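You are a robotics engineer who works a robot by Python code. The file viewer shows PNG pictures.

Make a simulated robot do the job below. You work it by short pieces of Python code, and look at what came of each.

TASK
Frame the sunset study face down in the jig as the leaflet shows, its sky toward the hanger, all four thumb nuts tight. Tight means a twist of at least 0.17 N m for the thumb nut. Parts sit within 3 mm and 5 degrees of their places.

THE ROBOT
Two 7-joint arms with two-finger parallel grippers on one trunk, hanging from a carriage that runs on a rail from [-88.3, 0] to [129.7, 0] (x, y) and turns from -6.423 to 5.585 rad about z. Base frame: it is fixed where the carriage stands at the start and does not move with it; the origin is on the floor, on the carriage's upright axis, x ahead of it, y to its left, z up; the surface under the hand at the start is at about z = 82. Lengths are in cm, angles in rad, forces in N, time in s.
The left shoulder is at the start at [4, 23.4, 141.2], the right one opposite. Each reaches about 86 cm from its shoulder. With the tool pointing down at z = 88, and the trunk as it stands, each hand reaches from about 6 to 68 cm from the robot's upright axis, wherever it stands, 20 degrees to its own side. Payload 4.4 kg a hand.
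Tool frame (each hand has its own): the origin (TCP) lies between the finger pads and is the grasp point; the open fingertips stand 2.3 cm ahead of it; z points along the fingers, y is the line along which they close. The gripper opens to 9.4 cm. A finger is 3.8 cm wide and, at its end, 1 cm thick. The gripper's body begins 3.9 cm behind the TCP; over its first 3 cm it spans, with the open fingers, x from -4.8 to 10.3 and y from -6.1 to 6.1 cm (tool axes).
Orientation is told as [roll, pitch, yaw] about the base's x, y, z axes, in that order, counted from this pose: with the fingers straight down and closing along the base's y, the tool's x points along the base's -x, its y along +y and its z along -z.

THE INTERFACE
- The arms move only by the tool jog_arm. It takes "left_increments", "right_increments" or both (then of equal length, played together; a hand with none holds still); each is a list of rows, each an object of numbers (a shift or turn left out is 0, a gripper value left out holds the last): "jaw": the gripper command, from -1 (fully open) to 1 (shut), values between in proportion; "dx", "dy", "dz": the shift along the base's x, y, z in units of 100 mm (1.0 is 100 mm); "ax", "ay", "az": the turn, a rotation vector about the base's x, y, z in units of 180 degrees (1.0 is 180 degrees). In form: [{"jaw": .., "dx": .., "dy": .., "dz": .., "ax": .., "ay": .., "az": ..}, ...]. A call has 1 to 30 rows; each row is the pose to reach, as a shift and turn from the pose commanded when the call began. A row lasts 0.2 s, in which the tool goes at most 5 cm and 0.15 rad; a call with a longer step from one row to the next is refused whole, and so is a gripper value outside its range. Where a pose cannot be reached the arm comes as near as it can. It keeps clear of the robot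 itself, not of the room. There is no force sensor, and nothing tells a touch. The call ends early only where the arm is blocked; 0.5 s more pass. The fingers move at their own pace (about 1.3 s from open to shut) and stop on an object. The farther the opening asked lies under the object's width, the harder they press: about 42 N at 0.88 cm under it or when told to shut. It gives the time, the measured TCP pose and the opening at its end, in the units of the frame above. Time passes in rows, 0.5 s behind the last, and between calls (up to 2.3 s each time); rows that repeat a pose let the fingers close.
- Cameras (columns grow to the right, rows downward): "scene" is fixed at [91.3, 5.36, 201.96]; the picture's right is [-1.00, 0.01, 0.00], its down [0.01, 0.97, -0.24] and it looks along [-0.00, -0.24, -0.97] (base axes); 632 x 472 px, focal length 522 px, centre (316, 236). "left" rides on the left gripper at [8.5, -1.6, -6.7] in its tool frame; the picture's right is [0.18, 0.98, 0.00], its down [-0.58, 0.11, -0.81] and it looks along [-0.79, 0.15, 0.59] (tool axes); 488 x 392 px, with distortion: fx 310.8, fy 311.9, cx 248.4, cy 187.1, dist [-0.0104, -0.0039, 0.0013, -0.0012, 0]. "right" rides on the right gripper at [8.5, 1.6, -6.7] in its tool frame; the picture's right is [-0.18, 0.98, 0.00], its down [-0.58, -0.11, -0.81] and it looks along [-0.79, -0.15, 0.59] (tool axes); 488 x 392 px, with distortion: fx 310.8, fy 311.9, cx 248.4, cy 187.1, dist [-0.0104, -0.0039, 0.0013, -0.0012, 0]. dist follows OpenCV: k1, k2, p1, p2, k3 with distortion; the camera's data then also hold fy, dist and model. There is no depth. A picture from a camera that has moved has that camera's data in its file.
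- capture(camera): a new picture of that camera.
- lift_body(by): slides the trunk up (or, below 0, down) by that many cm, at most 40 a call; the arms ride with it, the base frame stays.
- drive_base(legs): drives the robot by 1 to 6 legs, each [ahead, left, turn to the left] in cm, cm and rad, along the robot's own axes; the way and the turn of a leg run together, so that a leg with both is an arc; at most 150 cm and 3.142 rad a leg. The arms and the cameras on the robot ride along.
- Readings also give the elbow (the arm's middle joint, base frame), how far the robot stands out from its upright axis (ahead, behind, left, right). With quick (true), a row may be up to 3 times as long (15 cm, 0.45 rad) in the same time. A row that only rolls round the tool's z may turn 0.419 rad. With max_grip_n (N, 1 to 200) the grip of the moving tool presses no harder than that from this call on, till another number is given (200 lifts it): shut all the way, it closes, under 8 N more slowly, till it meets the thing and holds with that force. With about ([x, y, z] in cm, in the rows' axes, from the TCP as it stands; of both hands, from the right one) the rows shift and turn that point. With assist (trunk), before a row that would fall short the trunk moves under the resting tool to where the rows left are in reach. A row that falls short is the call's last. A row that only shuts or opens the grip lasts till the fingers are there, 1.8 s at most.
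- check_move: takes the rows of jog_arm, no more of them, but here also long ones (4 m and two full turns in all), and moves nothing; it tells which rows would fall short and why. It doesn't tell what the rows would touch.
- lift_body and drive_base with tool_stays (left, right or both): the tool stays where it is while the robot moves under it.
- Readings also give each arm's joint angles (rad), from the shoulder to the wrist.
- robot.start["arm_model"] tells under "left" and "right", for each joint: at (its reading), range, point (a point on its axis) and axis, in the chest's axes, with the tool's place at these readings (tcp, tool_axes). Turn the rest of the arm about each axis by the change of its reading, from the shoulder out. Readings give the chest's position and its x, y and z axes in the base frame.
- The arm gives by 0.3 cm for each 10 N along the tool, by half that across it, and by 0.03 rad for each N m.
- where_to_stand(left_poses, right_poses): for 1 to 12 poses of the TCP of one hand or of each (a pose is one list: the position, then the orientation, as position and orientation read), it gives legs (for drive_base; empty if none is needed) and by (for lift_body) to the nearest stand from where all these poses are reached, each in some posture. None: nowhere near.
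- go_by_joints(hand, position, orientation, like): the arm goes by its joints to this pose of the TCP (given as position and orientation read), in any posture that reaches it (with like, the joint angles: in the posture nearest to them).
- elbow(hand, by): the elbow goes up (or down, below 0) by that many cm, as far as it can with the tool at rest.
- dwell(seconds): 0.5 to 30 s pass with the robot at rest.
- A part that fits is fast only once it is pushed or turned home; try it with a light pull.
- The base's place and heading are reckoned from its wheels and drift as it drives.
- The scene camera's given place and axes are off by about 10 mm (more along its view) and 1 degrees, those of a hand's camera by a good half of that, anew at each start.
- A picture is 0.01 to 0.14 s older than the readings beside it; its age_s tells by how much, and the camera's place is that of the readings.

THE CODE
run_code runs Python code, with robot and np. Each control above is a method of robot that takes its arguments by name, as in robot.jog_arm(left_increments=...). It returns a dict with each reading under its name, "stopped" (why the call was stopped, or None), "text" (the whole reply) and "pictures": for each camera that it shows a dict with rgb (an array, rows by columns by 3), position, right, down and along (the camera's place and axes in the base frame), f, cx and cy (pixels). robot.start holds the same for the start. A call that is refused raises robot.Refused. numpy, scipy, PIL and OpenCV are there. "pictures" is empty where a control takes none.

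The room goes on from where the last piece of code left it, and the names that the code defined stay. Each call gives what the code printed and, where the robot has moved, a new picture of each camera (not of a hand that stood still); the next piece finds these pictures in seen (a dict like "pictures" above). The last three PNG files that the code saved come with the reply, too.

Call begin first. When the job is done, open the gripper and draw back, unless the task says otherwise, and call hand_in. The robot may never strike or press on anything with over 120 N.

Request:
begin()

```text
The code runs in /workdir/runs/start0.
clock: 0.0
left_position: [44.74, 4.02, 106.63]
left_orientation: [0.001, 0.0, 0.001]
left_grip_width: 9.42
left_joint angles: [0.593, 0.202, -0.85, 1.794, 0.623, -2.0, 0.995]
left_elbow: [26.74, 28.8, 111.81]
right_position: [41.68, -41.15, 111.98]
right_orientation: [-0.001, -0.001, 0.002]
right_grip_width: 9.4
right_joint angles: [0.424, 1.162, -0.559, 1.984, 1.19, -1.63, 0.597]
right_elbow: [13.1, -57.32, 127.22]
trunk travel left (down, up): [-54.9, 22.1]
robot x, y, heading: [-0.26, 0.1, -0.002]
stands out: [50.1, 9.4, 35.8, 65.3]
chest position: [-0.02, -0.02, 141.28]
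chest axes: [[1.0, 0.0, 0.0], [0.0, 1.0, 0.0], [0.0, 0.0, 1.0]]
at 0 s; pictures: scene, right, left
```

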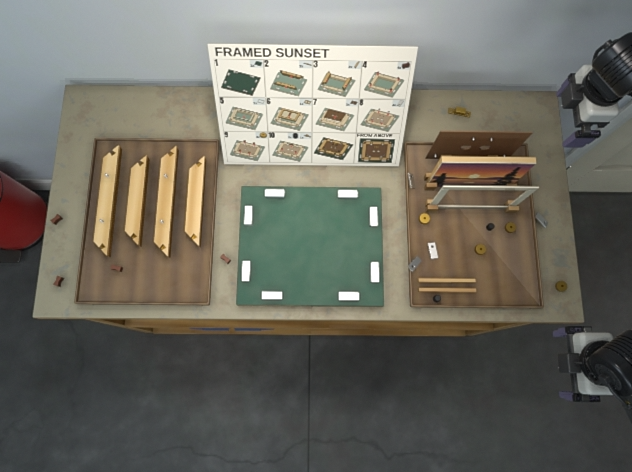

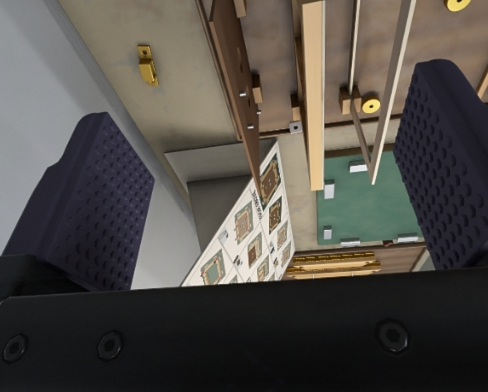

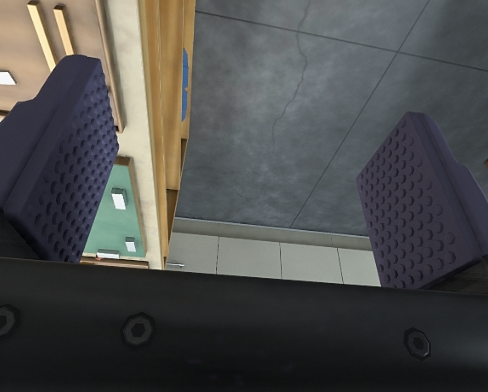

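```python
import cv2, json
from PIL import Image
print(robot.start.keys())
print(robot.start['text'])
print(json.dumps(robot.start['arm_model'],default=str))
P=robot.start['pictures']
for k,v in P.items(): print(k,{a:(b if a!='rgb' else b.shape) for a,b in v.items()})
def crop(img,x0,y0,x1,y1,s,name):
    im=Image.fromarray(img[y0:y1,x0:x1]).resize((int((x1-x0)*s),int((y1-y0)*s)),Image.LANCZOS); im.save(name)
sc=P['scene']['rgb']
crop(sc,200,35,425,175,6,'a.png')
crop(sc,395,90,590,320,5,'b.png')
crop(sc,30,120,240,320,5,'c.png')
```

```text
dict_keys(['stopped', 'text', 'clock', 'left_position', 'left_orientation', 'left_grip_width', 'left_joint angles', 'left_elbow', 'right_position', 'right_orientation', 'right_grip_width', 'right_joint angles', 'right_elbow', 'trunk travel left (down, up)', 'robot x, y, heading', 'stands out', 'chest position', 'chest axes', 'pictures', 'arm_model'])
clock: 0.0
left_position: [44.74, 4.02, 106.63]
left_orientation: [0.001, 0.0, 0.001]
left_grip_width: 9.42
left_joint angles: [0.593, 0.202, -0.85, 1.794, 0.623, -2.0, 0.995]
left_elbow: [26.74, 28.8, 111.81]
right_position: [41.68, -41.15, 111.98]
right_orientation: [-0.001, -0.001, 0.002]
right_grip_width: 9.4
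right_joint angles: [0.424, 1.162, -0.559, 1.984, 1.19, -1.63, 0.597]
right_elbow: [13.1, -57.32, 127.22]
trunk travel left (down, up): [-54.9, 22.1]
robot x, y, heading: [-0.26, 0.1, -0.002]
stands out: [50.1, 9.4, 35.8, 65.3]
chest position: [-0.02, -0.02, 141.28]
chest axes: [[1.0, 0.0, 0.0], [0.0, 1.0, 0.0], [0.0, 0.0, 1.0]]
{"left": {"at": [0.59289, 0.20333, -0.8505, 1.7935, 0.62273, -1.9998, 0.99466], "range": [[-1.15192, 2.96706], [-0.40143, 2.56563], [-2.56563, 2.56563], [0.03491, 2.51327], [-2.86234, 2.86234], [-2.00713, 2.00713], [-3.00197, 3.00197]], "point": [[4.0, 16.14, 0.0], [4.0, 23.44, 0.0], [10.15, 25.7, -9.12], [26.47, 28.7, -29.66], [33.73, 20.86, -27.64], [44.7, 3.98, -18.43], [44.7, 3.98, -23.93]], "axis": [[0.0, -1.0, 0.0], [0.8294, 0.0, 0.5587], [-0.5472, -0.2019, 0.8123], [-0.549, -0.646, -0.5304], [-0.4954, 0.7626, -0.416], [-0.8386, -0.5448, 0.0001], [0.0, 0.0001, 1.0]], "slides": [false, false, false, false, false, false, false], "tcp": [44.7, 3.98, -34.63], "tool_axes": [[-1.0, 0.0, 0.0], [0.0, 1.0, -0.0001], [0.0, -0.0001, -1.0]]}, "right": {"at": [0.42394, 1.16256, -0.55938, 1.98479, 1.19049, -1.62961, 0.59725], "range": [[-1.15192, 2.96706], [-0.40143, 2.56563], [-2.56563, 2.56563], [0.03491, 2.51327], [-2.86234, 2.86234], [-2.00713, 2.00713], [-3.00197, 3.00197]], "point": [[4.0, -16.14, 0.0], [4.0, -23.43, 0.0], [5.83, -33.75, -4.06], [13.16, -57.15, -13.85], [23.44, -53.65, -14.4], [41.7, -41.21, -13.11], [41.7, -41.22, -18.61]], "axis": [[0.0, -1.0, 0.0], [-0.9115, 0.0, -0.4113], [0.1633, -0.9178, -0.3619], [0.1637, -0.3366, 0.9273], [0.825, 0.5621, 0.0584], [0.5631, -0.8264, 0.0009], [0.0001, -0.001, -1.0]], "slides": [false, false, false, false, false, false, false], "tcp": [41.7, -41.23, -29.31], "tool_axes": [[-1.0, -0.0009, -0.0001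], [-0.0009, 1.0, -0.001], [0.0001, -0.001, -1.0]]}}
scene {'position': array([ 91.3 ,   5.36, 201.96]), 'right': array([-0.9999,  0.0127,  0.    ]), 'down': array([ 0.0124,  0.9699, -0.2432]), 'along': array([-0.0031, -0.2432, -0.97  ]), 'f': 521.7, 'cx': 316.0, 'cy': 236.0, 'age_s': 0.121, 'rgb': (472, 632, 3)}
right {'position': array([ 33.16, -39.81, 118.66]), 'right': array([ 0.1821,  0.9833, -0.0012]), 'down': array([ 0.5817, -0.1068,  0.8064]), 'along': array([ 0.7927, -0.1476, -0.5914]), 'f': 310.8, 'cx': 248.4, 'cy': 187.1, 'fy': 311.9, 'dist': array([-0.0104, -0.0039,  0.0013, -0.0012,  0.    ]), 'model': 'radial', 'age_s': 0.093, 'rgb': (392, 488, 3)}
left {'position': array([ 36.18,   2.31, 113.25]), 'right': array([-1.832e-01,  9.831e-01, -1.000e-04]), 'down': array([0.5822, 0.1086, 0.8058]), 'along': array([ 0.7921,  0.1475, -0.5922]), 'f': 310.8, 'cx': 248.4, 'cy': 187.1, 'fy': 311.9, 'dist': array([-0.0104, -0.0039,  0.0013, -0.0012,  0.    ]), 'model': 'radial', 'age_s': 0.098, 'rgb': (392, 488, 3)}
at 0 s; pictures: a.png, b.png, c.png
```

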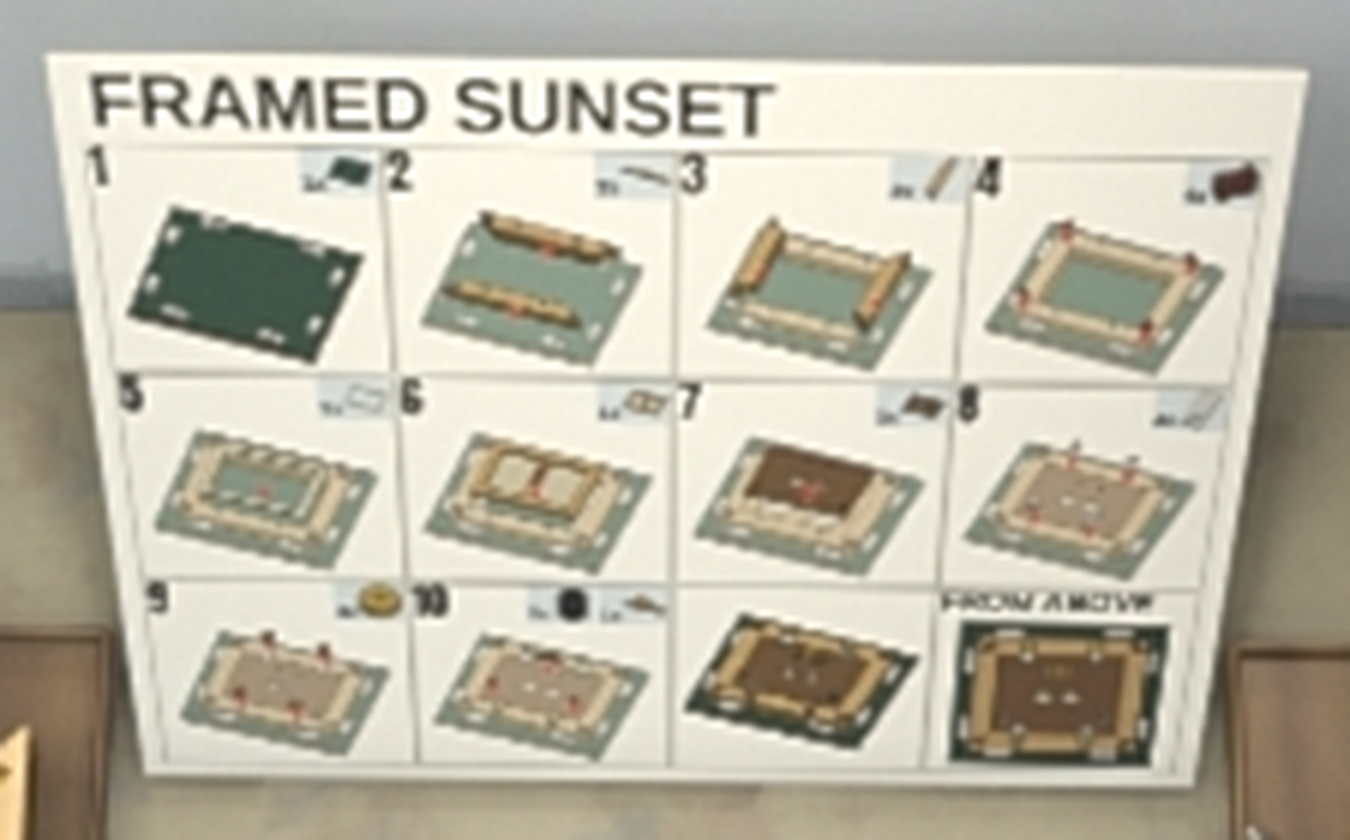

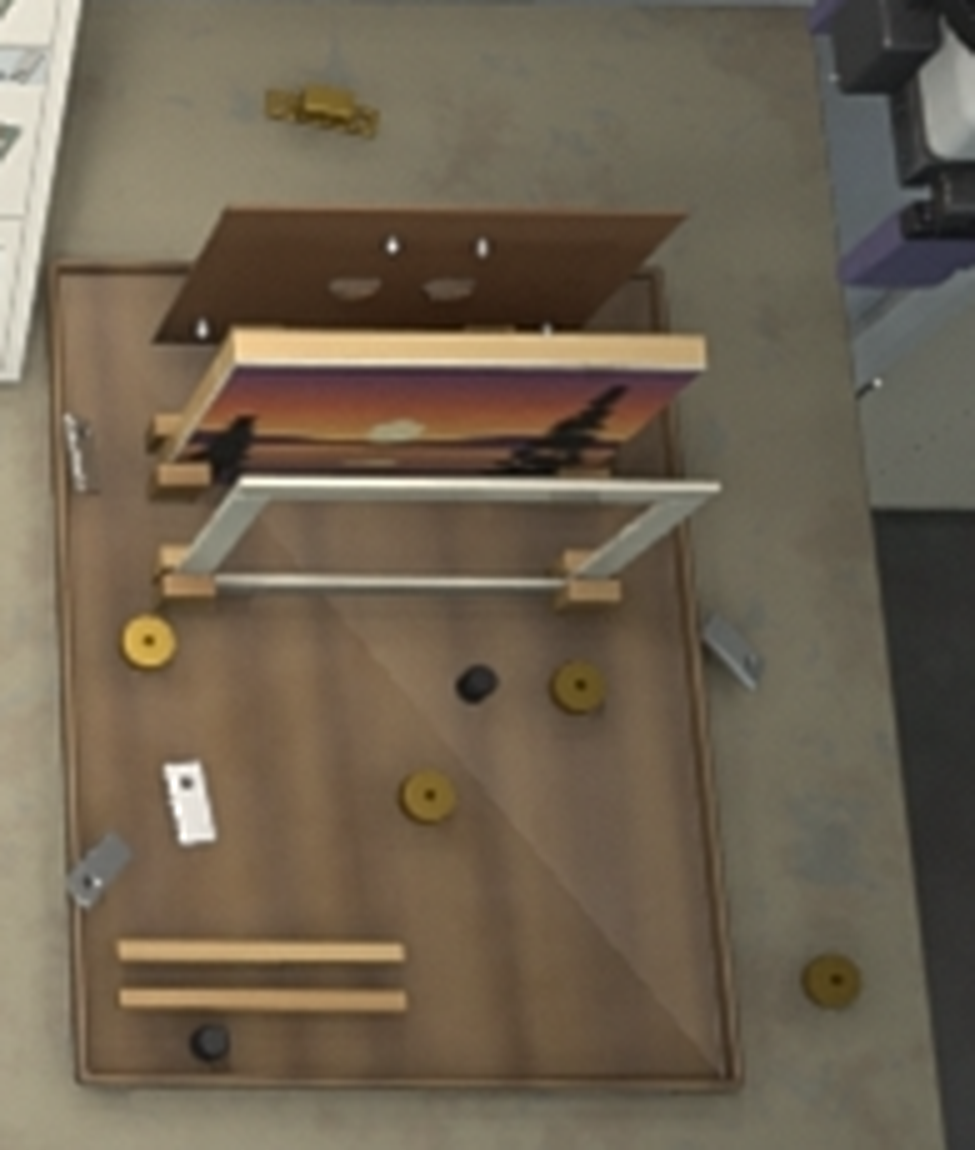

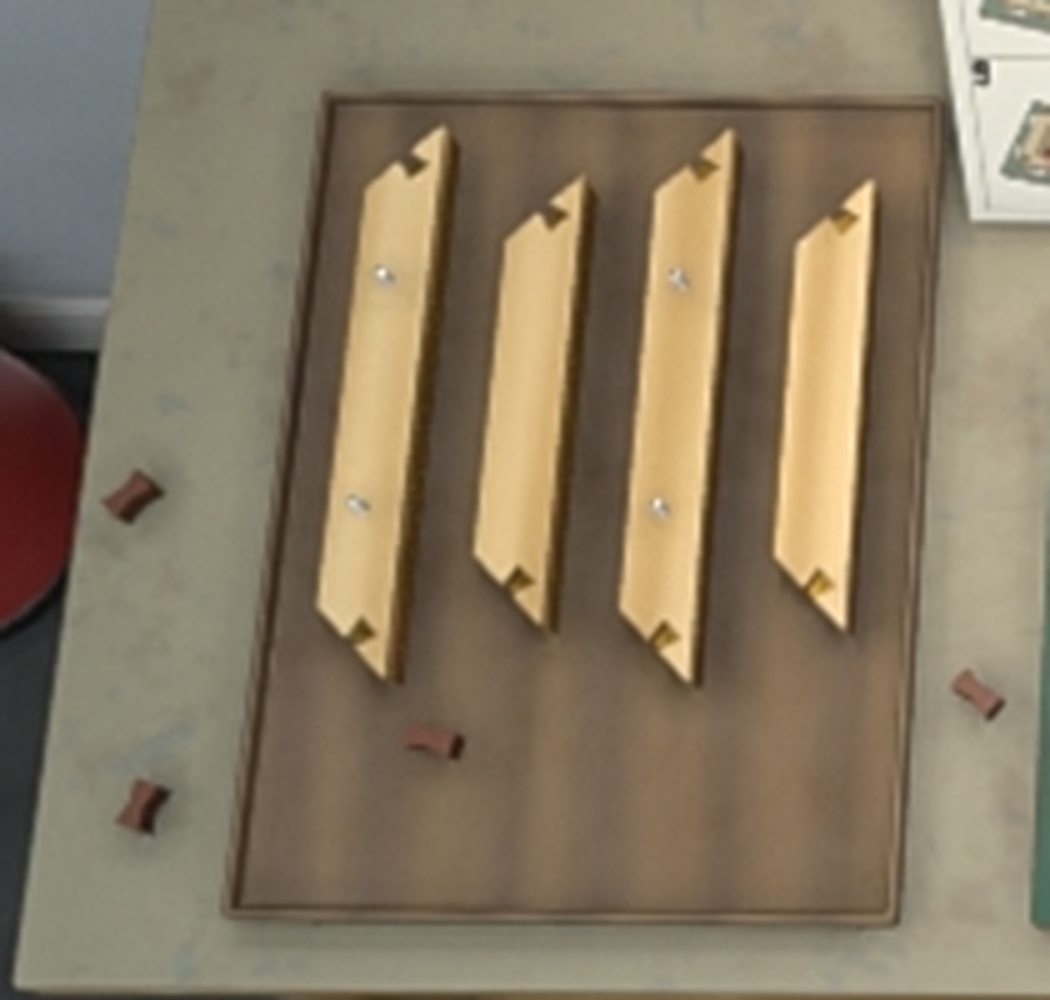

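```python
lib = r'''
import numpy as np, cv2, pickle
from PIL import Image, ImageDraw
from scipy.spatial.transform import Rotation as Rot
from scipy.optimize import least_squares
np.set_printoptions(precision=3,suppress=True,linewidth=160)
R0=np.diag([-1.,1,-1])
def o2R(o): return Rot.from_euler('xyz',o).as_matrix()@R0
def R2o(R): return Rot.from_matrix(R@R0).as_euler('xyz')
def Rz(a): return Rot.from_rotvec([0,0,a]).as_matrix()
def Ry(a): return Rot.from_rotvec([0,a,0]).as_matrix()
def Rx(a): return Rot.from_rotvec([a,0,0]).as_matrix()
def rv(R): return Rot.from_matrix(R).as_rotvec()
def Rv(v): return Rot.from_rotvec(v).as_matrix()
A=lambda *a: np.array(a[0] if len(a)==1 else a,float)
D=np.pi/180
def crop(img,x0,y0,x1,y1,s,name,grid=0):
    x0,y0,x1,y1=[int(v) for v in (max(x0,0),max(y0,0),min(x1,img.shape[1]),min(y1,img.shape[0]))]
    im=Image.fromarray(img[y0:y1,x0:x1]).resize((int((x1-x0)*s),int((y1-y0)*s)),Image.BICUBIC)
    if grid:
        d=ImageDraw.Draw(im)
        for x in range(-(-x0//grid)*grid,x1,grid):
            d.line([((x-x0+.5)*s,0),((x-x0+.5)*s,8)],fill=(255,0,0)); d.text(((x-x0+.5)*s+2,8),str(x),fill=(255,0,0))
        for y in range(-(-y0//grid)*grid,y1,grid):
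            d.line([(0,(y-y0+.5)*s),(8,(y-y0+.5)*s)],fill=(255,0,0)); d.text((10,(y-y0+.5)*s-5),str(y),fill=(255,0,0))
    im.save(name); return im
def sray(p,u,v):
    d=p['along']+p['right']*(u-p['cx'])/p['f']+p['down']*(v-p['cy'])/p['f']; return p['position'],d
def sz(p,u,v,z):
    o,d=sray(p,u,v); return o+d*(z-o[2])/d[2]
'''
open('lib0.py','w').write(lib); exec(lib)
S0=P['scene']
for n,(u,v,z) in dict(tFL=(33,318,82),tFR=(583,322,82),tBL=(66,85,82),tBR=(557,91,82),jigTL=(241,186,83),jigTR=(381,188,83),jigBL=(237,304,83),jigBR=(384,306,83),wallL=(45,190,0),wallR=(600,192,0),leafL=(224,164,82),leafR=(398,166,82),hanger=(459,112,82),k1=(57,219,83),k2=(59,281,83),k3=(117,268,83),k4=(226,259,83),nut=(561,286,82.5)).items():
    print(n,sz(S0,u,v,z))
```

```text
tFL [155.699  -6.258  82.   ]
tFR [30.4   -3.763 82.   ]
tBL [154.302 -65.315  82.   ]
tBR [ 29.027 -62.025  82.   ]
jigTL [108.824 -37.11   83.   ]
jigTR [ 75.128 -36.174  83.   ]
jigBL [109.105  -8.737  83.   ]
jigBR [75.666 -7.858 83.   ]
wallL [200.995 -66.033   0.   ]
wallR [-25.361 -62.298   0.   ]
leafL [113.272 -43.229  82.   ]
leafR [ 70.577 -42.163  82.   ]
hanger [ 54.462 -56.481  82.   ]
k1 [152.247 -29.399  83.   ]
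k2 [150.186 -14.543  83.   ]
k3 [137.084 -17.414  83.   ]
k4 [111.914 -19.219  83.   ]
nut [ 34.597 -11.992  82.5  ]
at 0 s; pictures: none, as the robot has not moved
```

```python
lib = r'''
ST={}
CMD={}
def upd(r,sync=()):
    for k,v in r.items():
        if k not in('pictures','text'): ST[k]=v
    ST['text']=r.get('text')
    for h in sync: CMD[h]=meas(h)
    return r
def meas(h): return A(ST[h+'_position']),o2R(ST[h+'_orientation'])
def show(hs=('left','right')):
    for h in hs:
        p,R=meas(h); pc,Rc=CMD[h]
        print(h,'p',p,'o(deg)',R2o(R)/D,'w',ST[h+'_grip_width'],'err',p-pc,rv(R@Rc.T)/D,'q',ST[h+'_joint angles'],'elb',ST[h+'_elbow'])
    print('base',ST['robot x, y, heading'],'chest',ST['chest position'],'t',ST['clock'])
def jawv(w): return float(np.clip(1-2*w/9.4,-1,1))
class Stop(Exception): pass
def interp(p0,Ra,p1,Rb,step,astep,n=None):
    w=rv(Rb@Ra.T)
    if n is None: n=max(1,int(np.ceil(max(np.linalg.norm(p1-p0)/step,np.linalg.norm(w)/astep)-1e-6)))
    return [(p0+(p1-p0)*i/n,Rv(w*i/n)@Ra) for i in range(1,n+1)]
def mkrows(h,poses,jaw=None):
    p0,Ra=CMD[h]; rows=[]
    for i,ps in enumerate(poses):
        p,R=ps[:2]
        d=(p-p0)/10; a=rv(R@Ra.T)/np.pi
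        row=dict(dx=float(d[0]),dy=float(d[1]),dz=float(d[2]),ax=float(a[0]),ay=float(a[1]),az=float(a[2]))
        if len(ps)>2 and ps[2] is not None: row['jaw']=ps[2]
        elif jaw is not None: row['jaw']=jaw
        rows.append(row)
    return rows
def play(h,poses,jaw=None,strict=True,**kw):
    r=None
    while poses:
        n=0; Ra=CMD[h][1]
        while n<min(30,len(poses)) and np.linalg.norm(rv(poses[n][1]@Ra.T))<2.9: n+=1
        ch,poses=poses[:n],poses[n:]
        r=upd(robot.jog_arm(**{h+'_increments':mkrows(h,ch,jaw)},**kw))
        if r['stopped']:
            print('STOPPED',r['stopped']); print(r['text'][:700]); CMD[h]=meas(h)
            if strict: raise Stop(r['stopped'])
            return r
        CMD[h]=(ch[-1][0].copy(),ch[-1][1].copy())
    return r
def path(h,wps,step=3.5,astep=0.13,hold=0):
    p0,Ra=CMD[h]; poses=[]
    for p,R in wps:
        p=p0 if p is None else A(p); R=Ra if R is None else R
        poses+=interp(p0,Ra,p,R,step,astep); p0,Ra=p,R
    return poses+[poses[-1]]*hold
def move(h,p=None,R=None,w=None,step=3.5,astep=0.13,hold=1,**kw):
    return play(h,path(h,[(p,R)],step,astep,hold),None if w is None else jawv(w),**kw)
def moves(h,wps,w=None,step=3.5,astep=0.13,hold=1,**kw):
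    return play(h,path(h,wps,step,astep,hold),None if w is None else jawv(w),**kw)
def rel(h,d=(0,0,0),a=None,**kw):
    p,R=CMD[h]
    return move(h,p+A(d),R if a is None else Rv(A(a))@R,**kw)
def grip(h,w,n=None,rows=2):
    kw={} if n is None else dict(max_grip_n=n)
    r=upd(robot.jog_arm(**{h+'_increments':[{'jaw':jawv(w)}]*rows},**kw))
    if r['stopped']: print('STOPPED',r['stopped'])
    return ST[h+'_grip_width']
def check(h,wps):
    p0,Ra=CMD[h]; poses=path(h,wps,20,0.8)
    r=robot.check_move(**{h+'_increments':mkrows(h,poses)}); print(r['text'][:900]); return r
'''
open('lib1.py','w').write(lib); exec(lib)
upd(robot.start,('left','right'))
r=upd(robot.lift_body(by=14),('left','right')); print(r['text'])
show()
check('right',[(A(32,-22,122),R0)])
check('left',[(A(32,22,122),R0)])
```

```text
clock: 2.3
left_position: [44.74, 4.01, 120.54]
left_orientation: [0.001, 0.0, 0.001]
left_grip_width: 9.42
left_joint angles: [0.593, 0.204, -0.852, 1.794, 0.625, -2.0, 0.995]
left_elbow: [26.47, 28.47, 125.37]
right_position: [41.67, -41.29, 125.91]
right_orientation: [-0.001, -0.001, 0.0]
right_grip_width: 9.4
right_joint angles: [0.424, 1.162, -0.559, 1.984, 1.192, -1.63, 0.597]
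right_elbow: [13.21, -57.28, 141.32]
trunk travel left (down, up): [-68.9, 8.1]
robot x, y, heading: [-0.26, 0.1, -0.002]
stands out: [50.1, 9.4, 35.8, 65.3]
chest position: [-0.03, -0.03, 155.19]
chest axes: [[1.0, 0.0, 0.0001], [0.0, 1.0, 0.0], [-0.0001, 0.0, 1.0]]
left p [ 44.74   4.01 120.54] o(deg) [0.057 0.    0.057] w 9.42 err [0. 0. 0.] [0. 0. 0.] q [0.593, 0.204, -0.852, 1.794, 0.625, -2.0, 0.995] elb [26.47, 28.47, 125.37]
right p [ 41.67 -41.29 125.91] o(deg) [-0.057 -0.057  0.   ] w 9.4 err [0. 0. 0.] [0. 0. 0.] q [0.424, 1.162, -0.559, 1.984, 1.192, -1.63, 0.597] elb [13.21, -57.28, 141.32]
base [-0.26, 0.1, -0.002] chest [-0.03, -0.03, 155.19] t 2.3
every row is in reach
every row is in reach
at 2 s; pictures: scene, right, left
```

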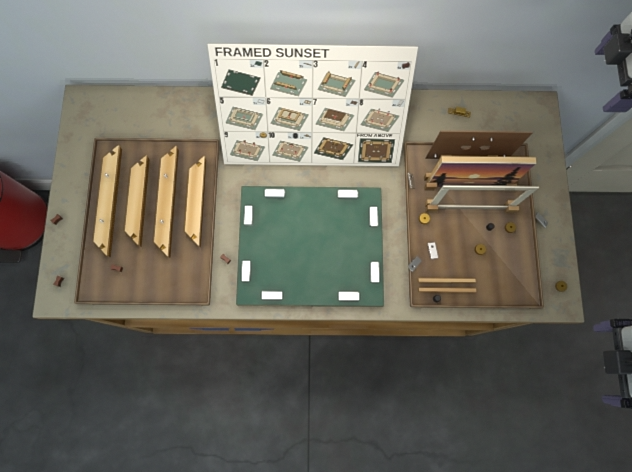

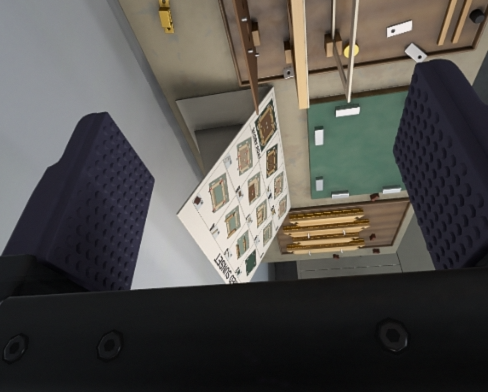

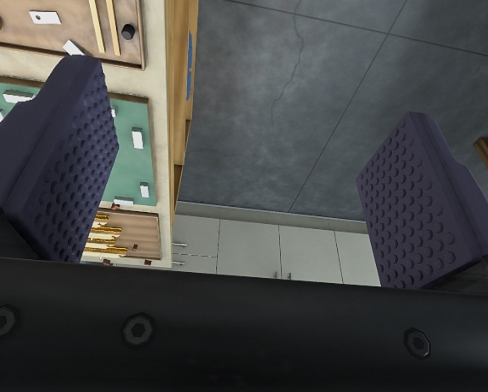

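```python
move('right',A(30,-22,118),R0)
move('left',A(30,22,118),R0)
show(); print(ST['stands out'])
```

```text
left p [ 29.92  21.92 118.05] o(deg) [0.057 0.    0.057] w 9.42 err [-0.08 -0.08  0.05] [0.057 0.    0.057] q [0.438, 0.916, -1.037, 2.34, 0.824, -1.665, 1.201] elb [15.97, 51.62, 133.39]
right p [ 30.05 -22.08 118.09] o(deg) [ 0.057 -0.057  0.   ] w 9.4 err [ 0.05 -0.08  0.09] [ 0.057 -0.057  0.   ] q [0.278, 0.84, -0.836, 2.337, 0.771, -1.77, 1.098] elb [13.35, -49.68, 130.21]
base [-0.26, 0.1, -0.002] chest [0.05, 0.06, 155.3] t 6.3
[35.2, 9.4, 59.2, 57.7]
at 6 s; pictures: scene, right, left
```

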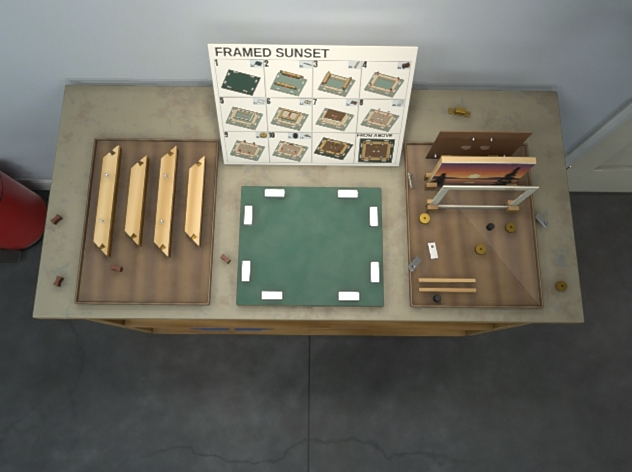

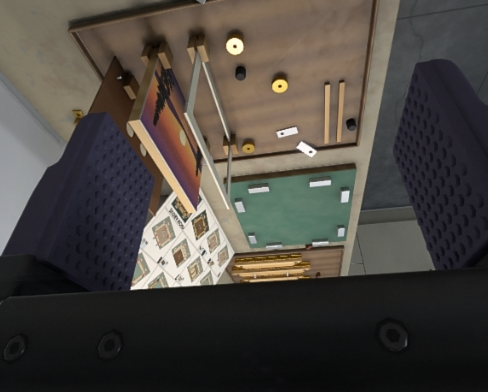

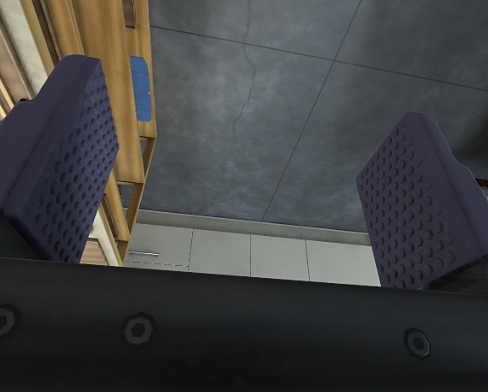

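```python
r=upd(robot.elbow(hand='right',by=-5)); r=upd(robot.elbow(hand='left',by=-7)); print(ST['stands out'])
r=upd(robot.drive_base(legs=[[0,0,-np.pi/2+0.002]]),('left','right')); print(r['stopped'],ST['robot x, y, heading'],ST['stands out'])
r=upd(robot.drive_base(legs=[[0,92,0]]),('left','right')); print(r['text'])
```

```text
[35.5, 9.4, 55.4, 53.9]
None [0.12, -0.25, -1.563] [35.4, 9.4, 55.4, 53.9]
clock: 17.5
left_position: [113.87, -29.87, 118.07]
left_orientation: [0.0, 0.001, -1.561]
left_grip_width: 9.42
left_joint angles: [0.145, 0.74, -0.661, 2.339, 0.7, -1.869, 0.983]
left_elbow: [139.22, -10.37, 127.16]
right_position: [70.06, -30.29, 118.08]
right_orientation: [-0.002, 0.0, -1.564]
right_grip_width: 9.4
right_joint angles: [0.096, 0.686, -0.59, 2.337, 0.66, -1.916, 0.92]
right_elbow: [46.24, -9.8, 125.8]
trunk travel left (down, up): [-69.0, 8.0]
robot x, y, heading: [91.88, -0.33, -1.561]
stands out: [35.5, 9.4, 55.4, 53.9]
chest position: [91.81, 0.05, 155.27]
chest axes: [[0.0061, -1.0, 0.0004], [1.0, 0.0061, -0.0003], [0.0003, 0.0004, 1.0]]
at 18 s; pictures: scene, right, left
```

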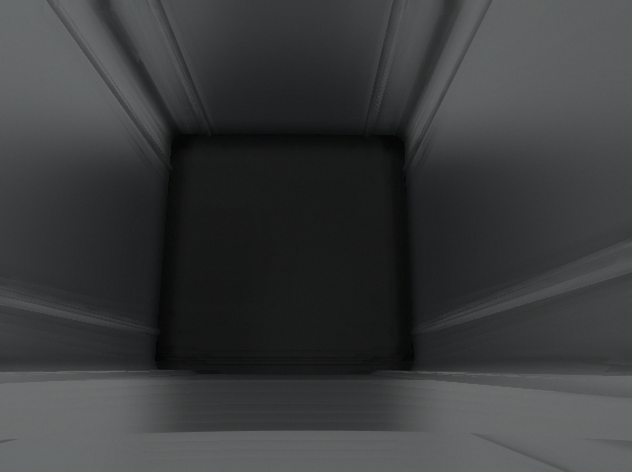

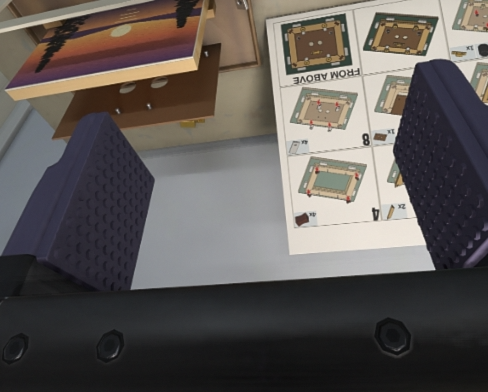

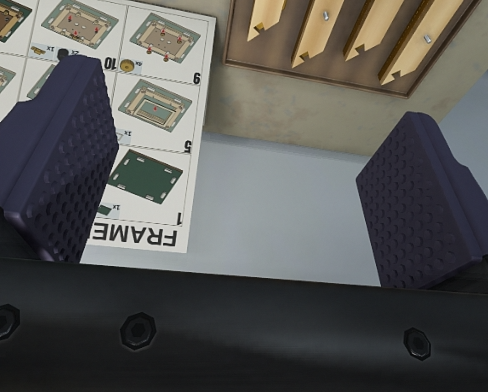

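```python
lib = r'''
KM=np.array([[310.8,0,248.4],[0,311.9,187.1],[0,0,1]]); DC=np.array([-0.0104,-0.0039,0.0013,-0.0012,0])
def _nom(h):
    p=robot.start['pictures'][h]; t=A(robot.start[h+'_position']); R=o2R(robot.start[h+'_orientation'])
    Rc=np.c_[p['right'],p['down'],p['along']]; u,s,vt=np.linalg.svd(Rc); Rc=u@vt
    return R.T@(p['position']-t), R.T@Rc
NOM={h:_nom(h) for h in('left','right')}
EXT={h:(NOM[h][0].copy(),NOM[h][1].copy()) for h in NOM}
PICS=[]
def cap(h,tag=''):
    r=upd(robot.capture(camera=h)); p=r['pictures'][h]
    if h=='scene': return p
    t,R=meas(h)
    d=dict(h=h,rgb=p['rgb'],t=t,R=R,tag=tag,w=ST[h+'_grip_width'],q=A(ST[h+'_joint angles']),cmd=(CMD[h][0].copy(),CMD[h][1].copy()),
           cp=p['position'],cR=np.c_[p['right'],p['down'],p['along']],chest=A(ST['chest position']),cax=A(ST['chest axes']),base=A(ST['robot x, y, heading']),i=len(PICS))
    PICS.append(d); return d
def campose(d,ext=None):
    te,Re=(ext or EXT)[d['h']]; return d['t']+d['R']@te, d['R']@Re
def projc(Xc):
    Xc=np.atleast_2d(Xc); x=Xc[:,0]/Xc[:,2]; y=Xc[:,1]/Xc[:,2]; r2=x*x+y*y; k=1+DC[0]*r2+DC[1]*r2*r2
    xd=x*k+2*DC[2]*x*y+DC[3]*(r2+2*x*x); yd=y*k+DC[2]*(r2+2*y*y)+2*DC[3]*x*y
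    return np.c_[KM[0,0]*xd+KM[0,2],KM[1,1]*yd+KM[1,2]]
def proj(d,X,ext=None):
    c,Rc=campose(d,ext); return projc((np.atleast_2d(X)-c)@Rc)
def undist(uv):
    n=cv2.undistortPoints(np.asarray(uv,float).reshape(-1,1,2),KM,DC).reshape(-1,2); return np.c_[n,np.ones(len(n))]
def ray(d,uv):
    c,Rc=campose(d); v=undist(uv)@Rc.T; return c,v/np.linalg.norm(v,axis=1)[:,None]
def onz(d,uv,z):
    c,v=ray(d,uv); X=c+v*((z-c[2])/v[:,2])[:,None]; return X[0] if np.ndim(uv)==1 else X
def onplane(d,uv,p0,n):
    c,v=ray(d,uv); n=A(n); X=c+v*(((A(p0)-c)@n)/(v@n))[:,None]; return X[0] if np.ndim(uv)==1 else X
def tri(obs):
    M=np.zeros((3,3)); b=np.zeros(3)
    for d,uv in obs:
        c,v=ray(d,uv); Q=np.eye(3)-np.outer(v[0],v[0]); M+=Q; b+=Q@c
    X=np.linalg.solve(M,b); return X,[float(np.round(np.linalg.norm(proj(d,X)[0]-uv),1)) for d,uv in obs]
def lookpose(h,X,R,dist,uv=(255,140)):
    te,Re=EXT[h]; v=undist(uv)[0]; v/=np.linalg.norm(v)
    return A(X)-R@(te+Re@v*dist),R
def TR(yaw,tilt=0,roll=0):
    # yaw deg; tilt>0 turns the camera toward straight down
    return Rz(yaw*D)@Ry(tilt*D)@Rx(roll*D)@R0
def big(d,name,s=2.5,box=(0,0,488,300),flip=False,grid=20):
    img=d['rgb']
    if flip:
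        x0,y0,x1,y1=box; im=Image.fromarray(img[y0:y1,x0:x1][::-1,::-1].copy()); im=im.resize((int(im.width*s),int(im.height*s)),Image.BICUBIC); im.save(name); return im
    return crop(img,*box,s,name,grid)
def sheet(ims,name,cols=2):
    w=max(i.width for i in ims); h=max(i.height for i in ims); rows=-(-len(ims)//cols)
    o=Image.new('RGB',(w*cols,h*rows))
    for k,i in enumerate(ims): o.paste(i,((k%cols)*w,(k//cols)*h))
    o.save(name)
def warp(d,O,ex,ey,W,H,ppc):
    # image of the plane O+ex*a+ey*b, a in 0..W, b in 0..H (cm)
    a,b=np.meshgrid((np.arange(int(W*ppc))+.5)/ppc,(np.arange(int(H*ppc))+.5)/ppc)
    X=A(O)+a.reshape(-1,1)*A(ex)+b.reshape(-1,1)*A(ey)
    c,Rc=campose(d); Xc=(X-c)@Rc; uv=projc(Xc); bad=(Xc[:,2]<0.5)|(np.hypot(Xc[:,0],Xc[:,1])>1.3*Xc[:,2]); uv[bad]=-10
    uv=uv.astype(np.float32)
    return cv2.remap(d['rgb'],uv[:,0].reshape(a.shape),uv[:,1].reshape(a.shape),cv2.INTER_CUBIC)
'''
open('lib2.py','w').write(lib); exec(lib)
print(NOM)
def leaf(x,s): return A(x,-43-0.493*s,82+0.87*s)
nl=A(0,0.87,0.493)
move('right',A(62,-22,118),TR(-90))
R=TR(-90)
for x,s in [(102,22),(102,13),(102,5)]:
    p,_=lookpose('left',leaf(x,s),R,21,(255,150)); print(p,nl@(p+A(0,-4.8,3.9)-leaf(0,0)),nl@(p+A(0,-1.9,-2.3)-leaf(0,0)))
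p,_=lookpose('left',leaf(102,22),R,22,(245,160))
move('left',p,R); d=cap('left','leaf'); big(d,'a.png',3,flip=True); show()
```

```text
{'left': (array([ 8.562, -1.695, -6.622]), array([[ 0.182, -0.582, -0.792],
       [ 0.983,  0.109,  0.146],
       [ 0.001, -0.806,  0.592]])), 'right': (array([ 8.511,  1.35 , -6.69 ]), array([[-0.184, -0.582, -0.792],
       [ 0.983, -0.109, -0.149],
       [ 0.   , -0.806,  0.592]]))}
[100.482 -47.416 108.868] 7.151076304493033 6.61747630449303
[100.482 -42.979 101.038] 7.151076304493037 6.617476304493035
[100.482 -39.035  94.078] 7.15107630449303 6.617476304493027
left p [101.07 -46.21 109.07] o(deg) [  0.057  -0.172 -90.184] w 9.42 err [ 0.135 -0.101  0.035] [-0.172 -0.057 -0.183] q [0.503, 0.304, -0.892, 1.585, 0.569, -1.679, 0.84] elb [124.44, -22.86, 124.31]
right p [ 62.   -21.81 118.07] o(deg) [  0.057  -0.172 -90.126] w 9.4 err [0.   0.19 0.07] [-0.172 -0.057 -0.126] q [-0.199, 1.131, -0.536, 2.505, 0.723, -1.536, 1.038] elb [35.26, -3.81, 137.73]
base [91.91, -0.33, -1.561] chest [91.75, -0.03, 155.34] t 20.8
at 21 s; pictures: scene, right, left, a.png
```

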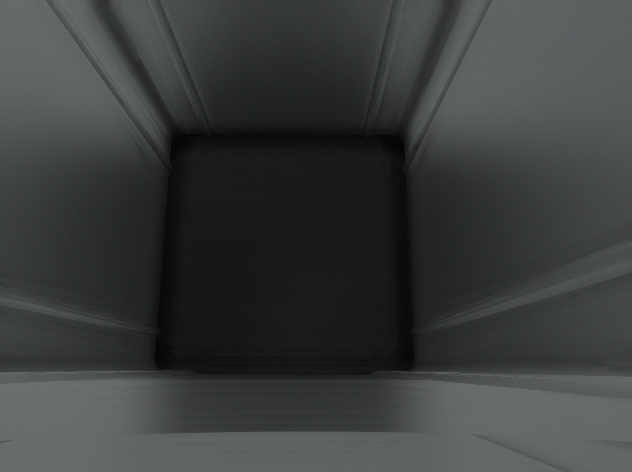

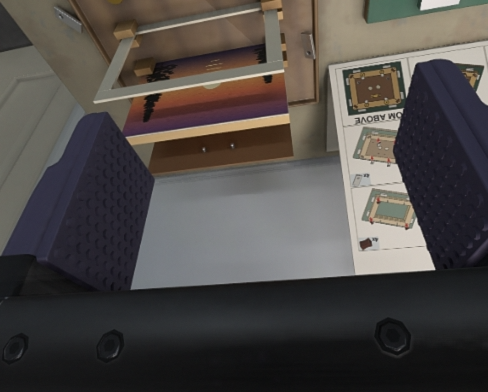

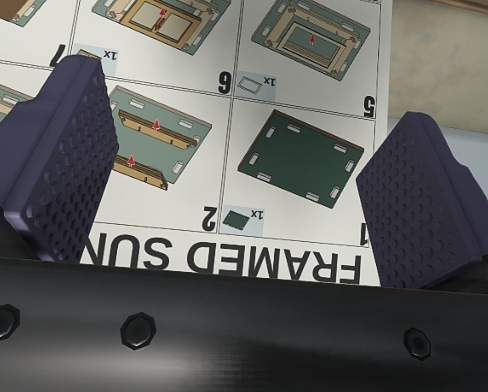

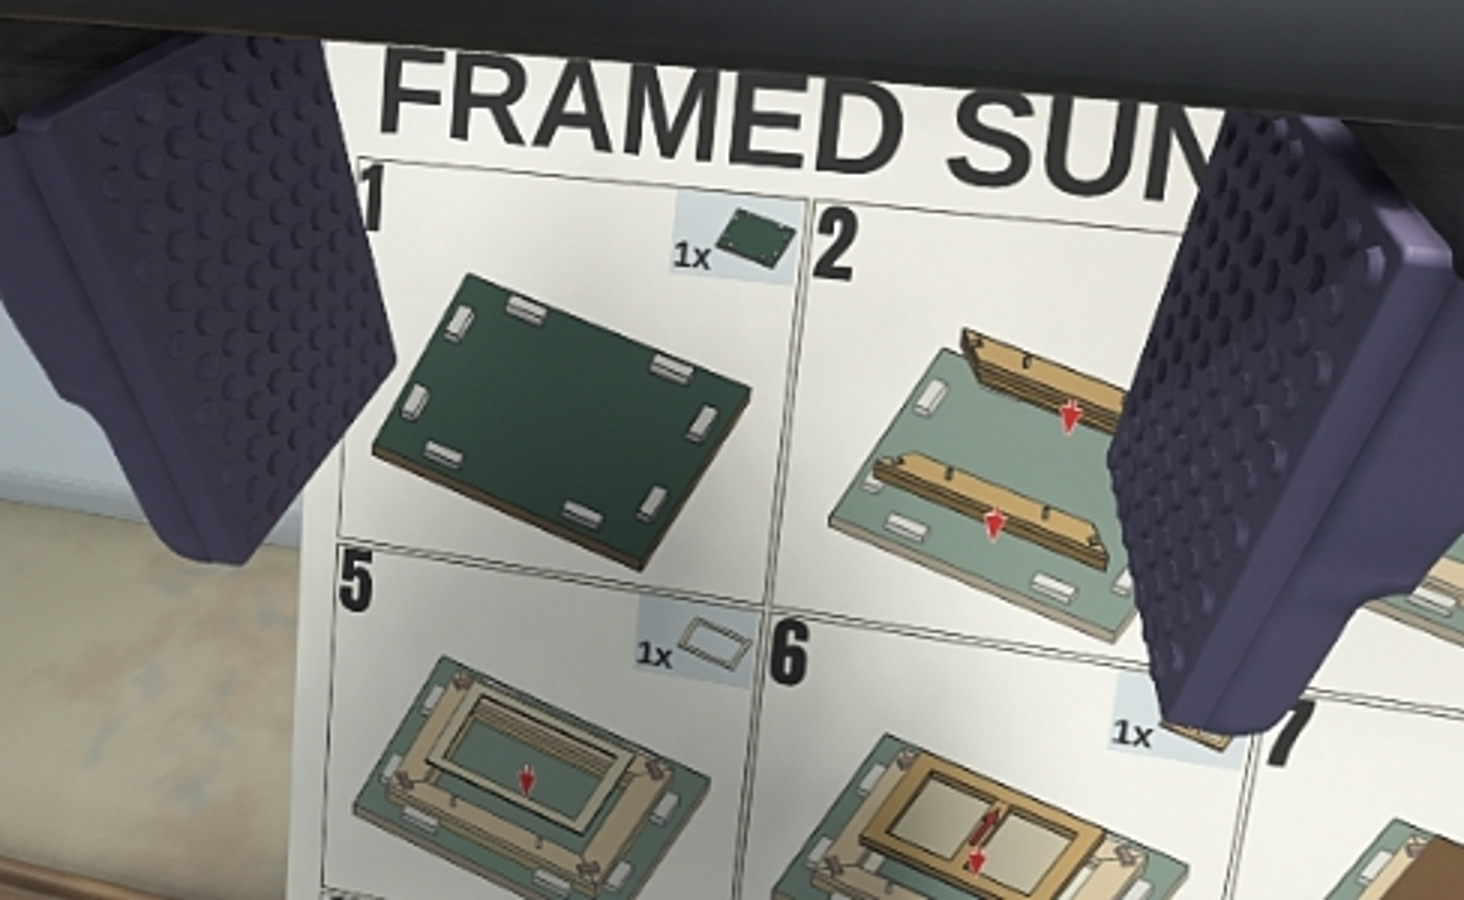

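```python
for h,s in(('left',-1),('right',1)):
    NOM[h]=(A(8.5,1.6*s,-6.7),NOM[h][1]); EXT[h]=(NOM[h][0].copy(),NOM[h][1].copy())
R=TR(-98,4)
cols=[107.3,97.2,87,76.8]; rows=[22.5,13.7,4.9]
LP={}
for ri,s in enumerate(rows):
    order=range(4) if ri%2==0 else range(3,-1,-1)
    for ci in order:
        p,_=lookpose('left',leaf(cols[ci],s),R,18.5,(240,140))
        if ci==0 or ri==0: pass
        move('left',p,R,hold=2); LP[(ri,ci)]=cap('left','leaf')
move('left',A(92,-30,105),R)
ims=[big(LP[(r_,c_)],'t.png',3.2,(115,35,370,245),flip=True) for r_ in range(3) for c_ in range(4)]
sheet(ims[0:4],'a.png');sheet(ims[4:8],'b.png');sheet(ims[8:12],'c.png'); show()
```

```text
left p [ 95.74 -29.98 104.97] o(deg) [  0.      3.896 -98.377] w 9.42 err [ 3.74  0.02 -0.03] [-0.103  0.015 -0.377] q [0.6, 0.403, -1.484, 1.827, 0.7, -1.517, 1.262] elb [127.51, -24.18, 126.3]
right p [ 61.97 -21.8  118.07] o(deg) [  0.057  -0.172 -90.126] w 9.4 err [-0.03  0.2   0.07] [-0.172 -0.057 -0.126] q [-0.199, 1.131, -0.536, 2.505, 0.723, -1.536, 1.038] elb [35.2, -3.34, 137.59]
base [91.91, -0.32, -1.561] chest [91.8, -0.0, 155.27] t 38.0
at 38 s; pictures: scene, left, a.png, b.png, c.png
```

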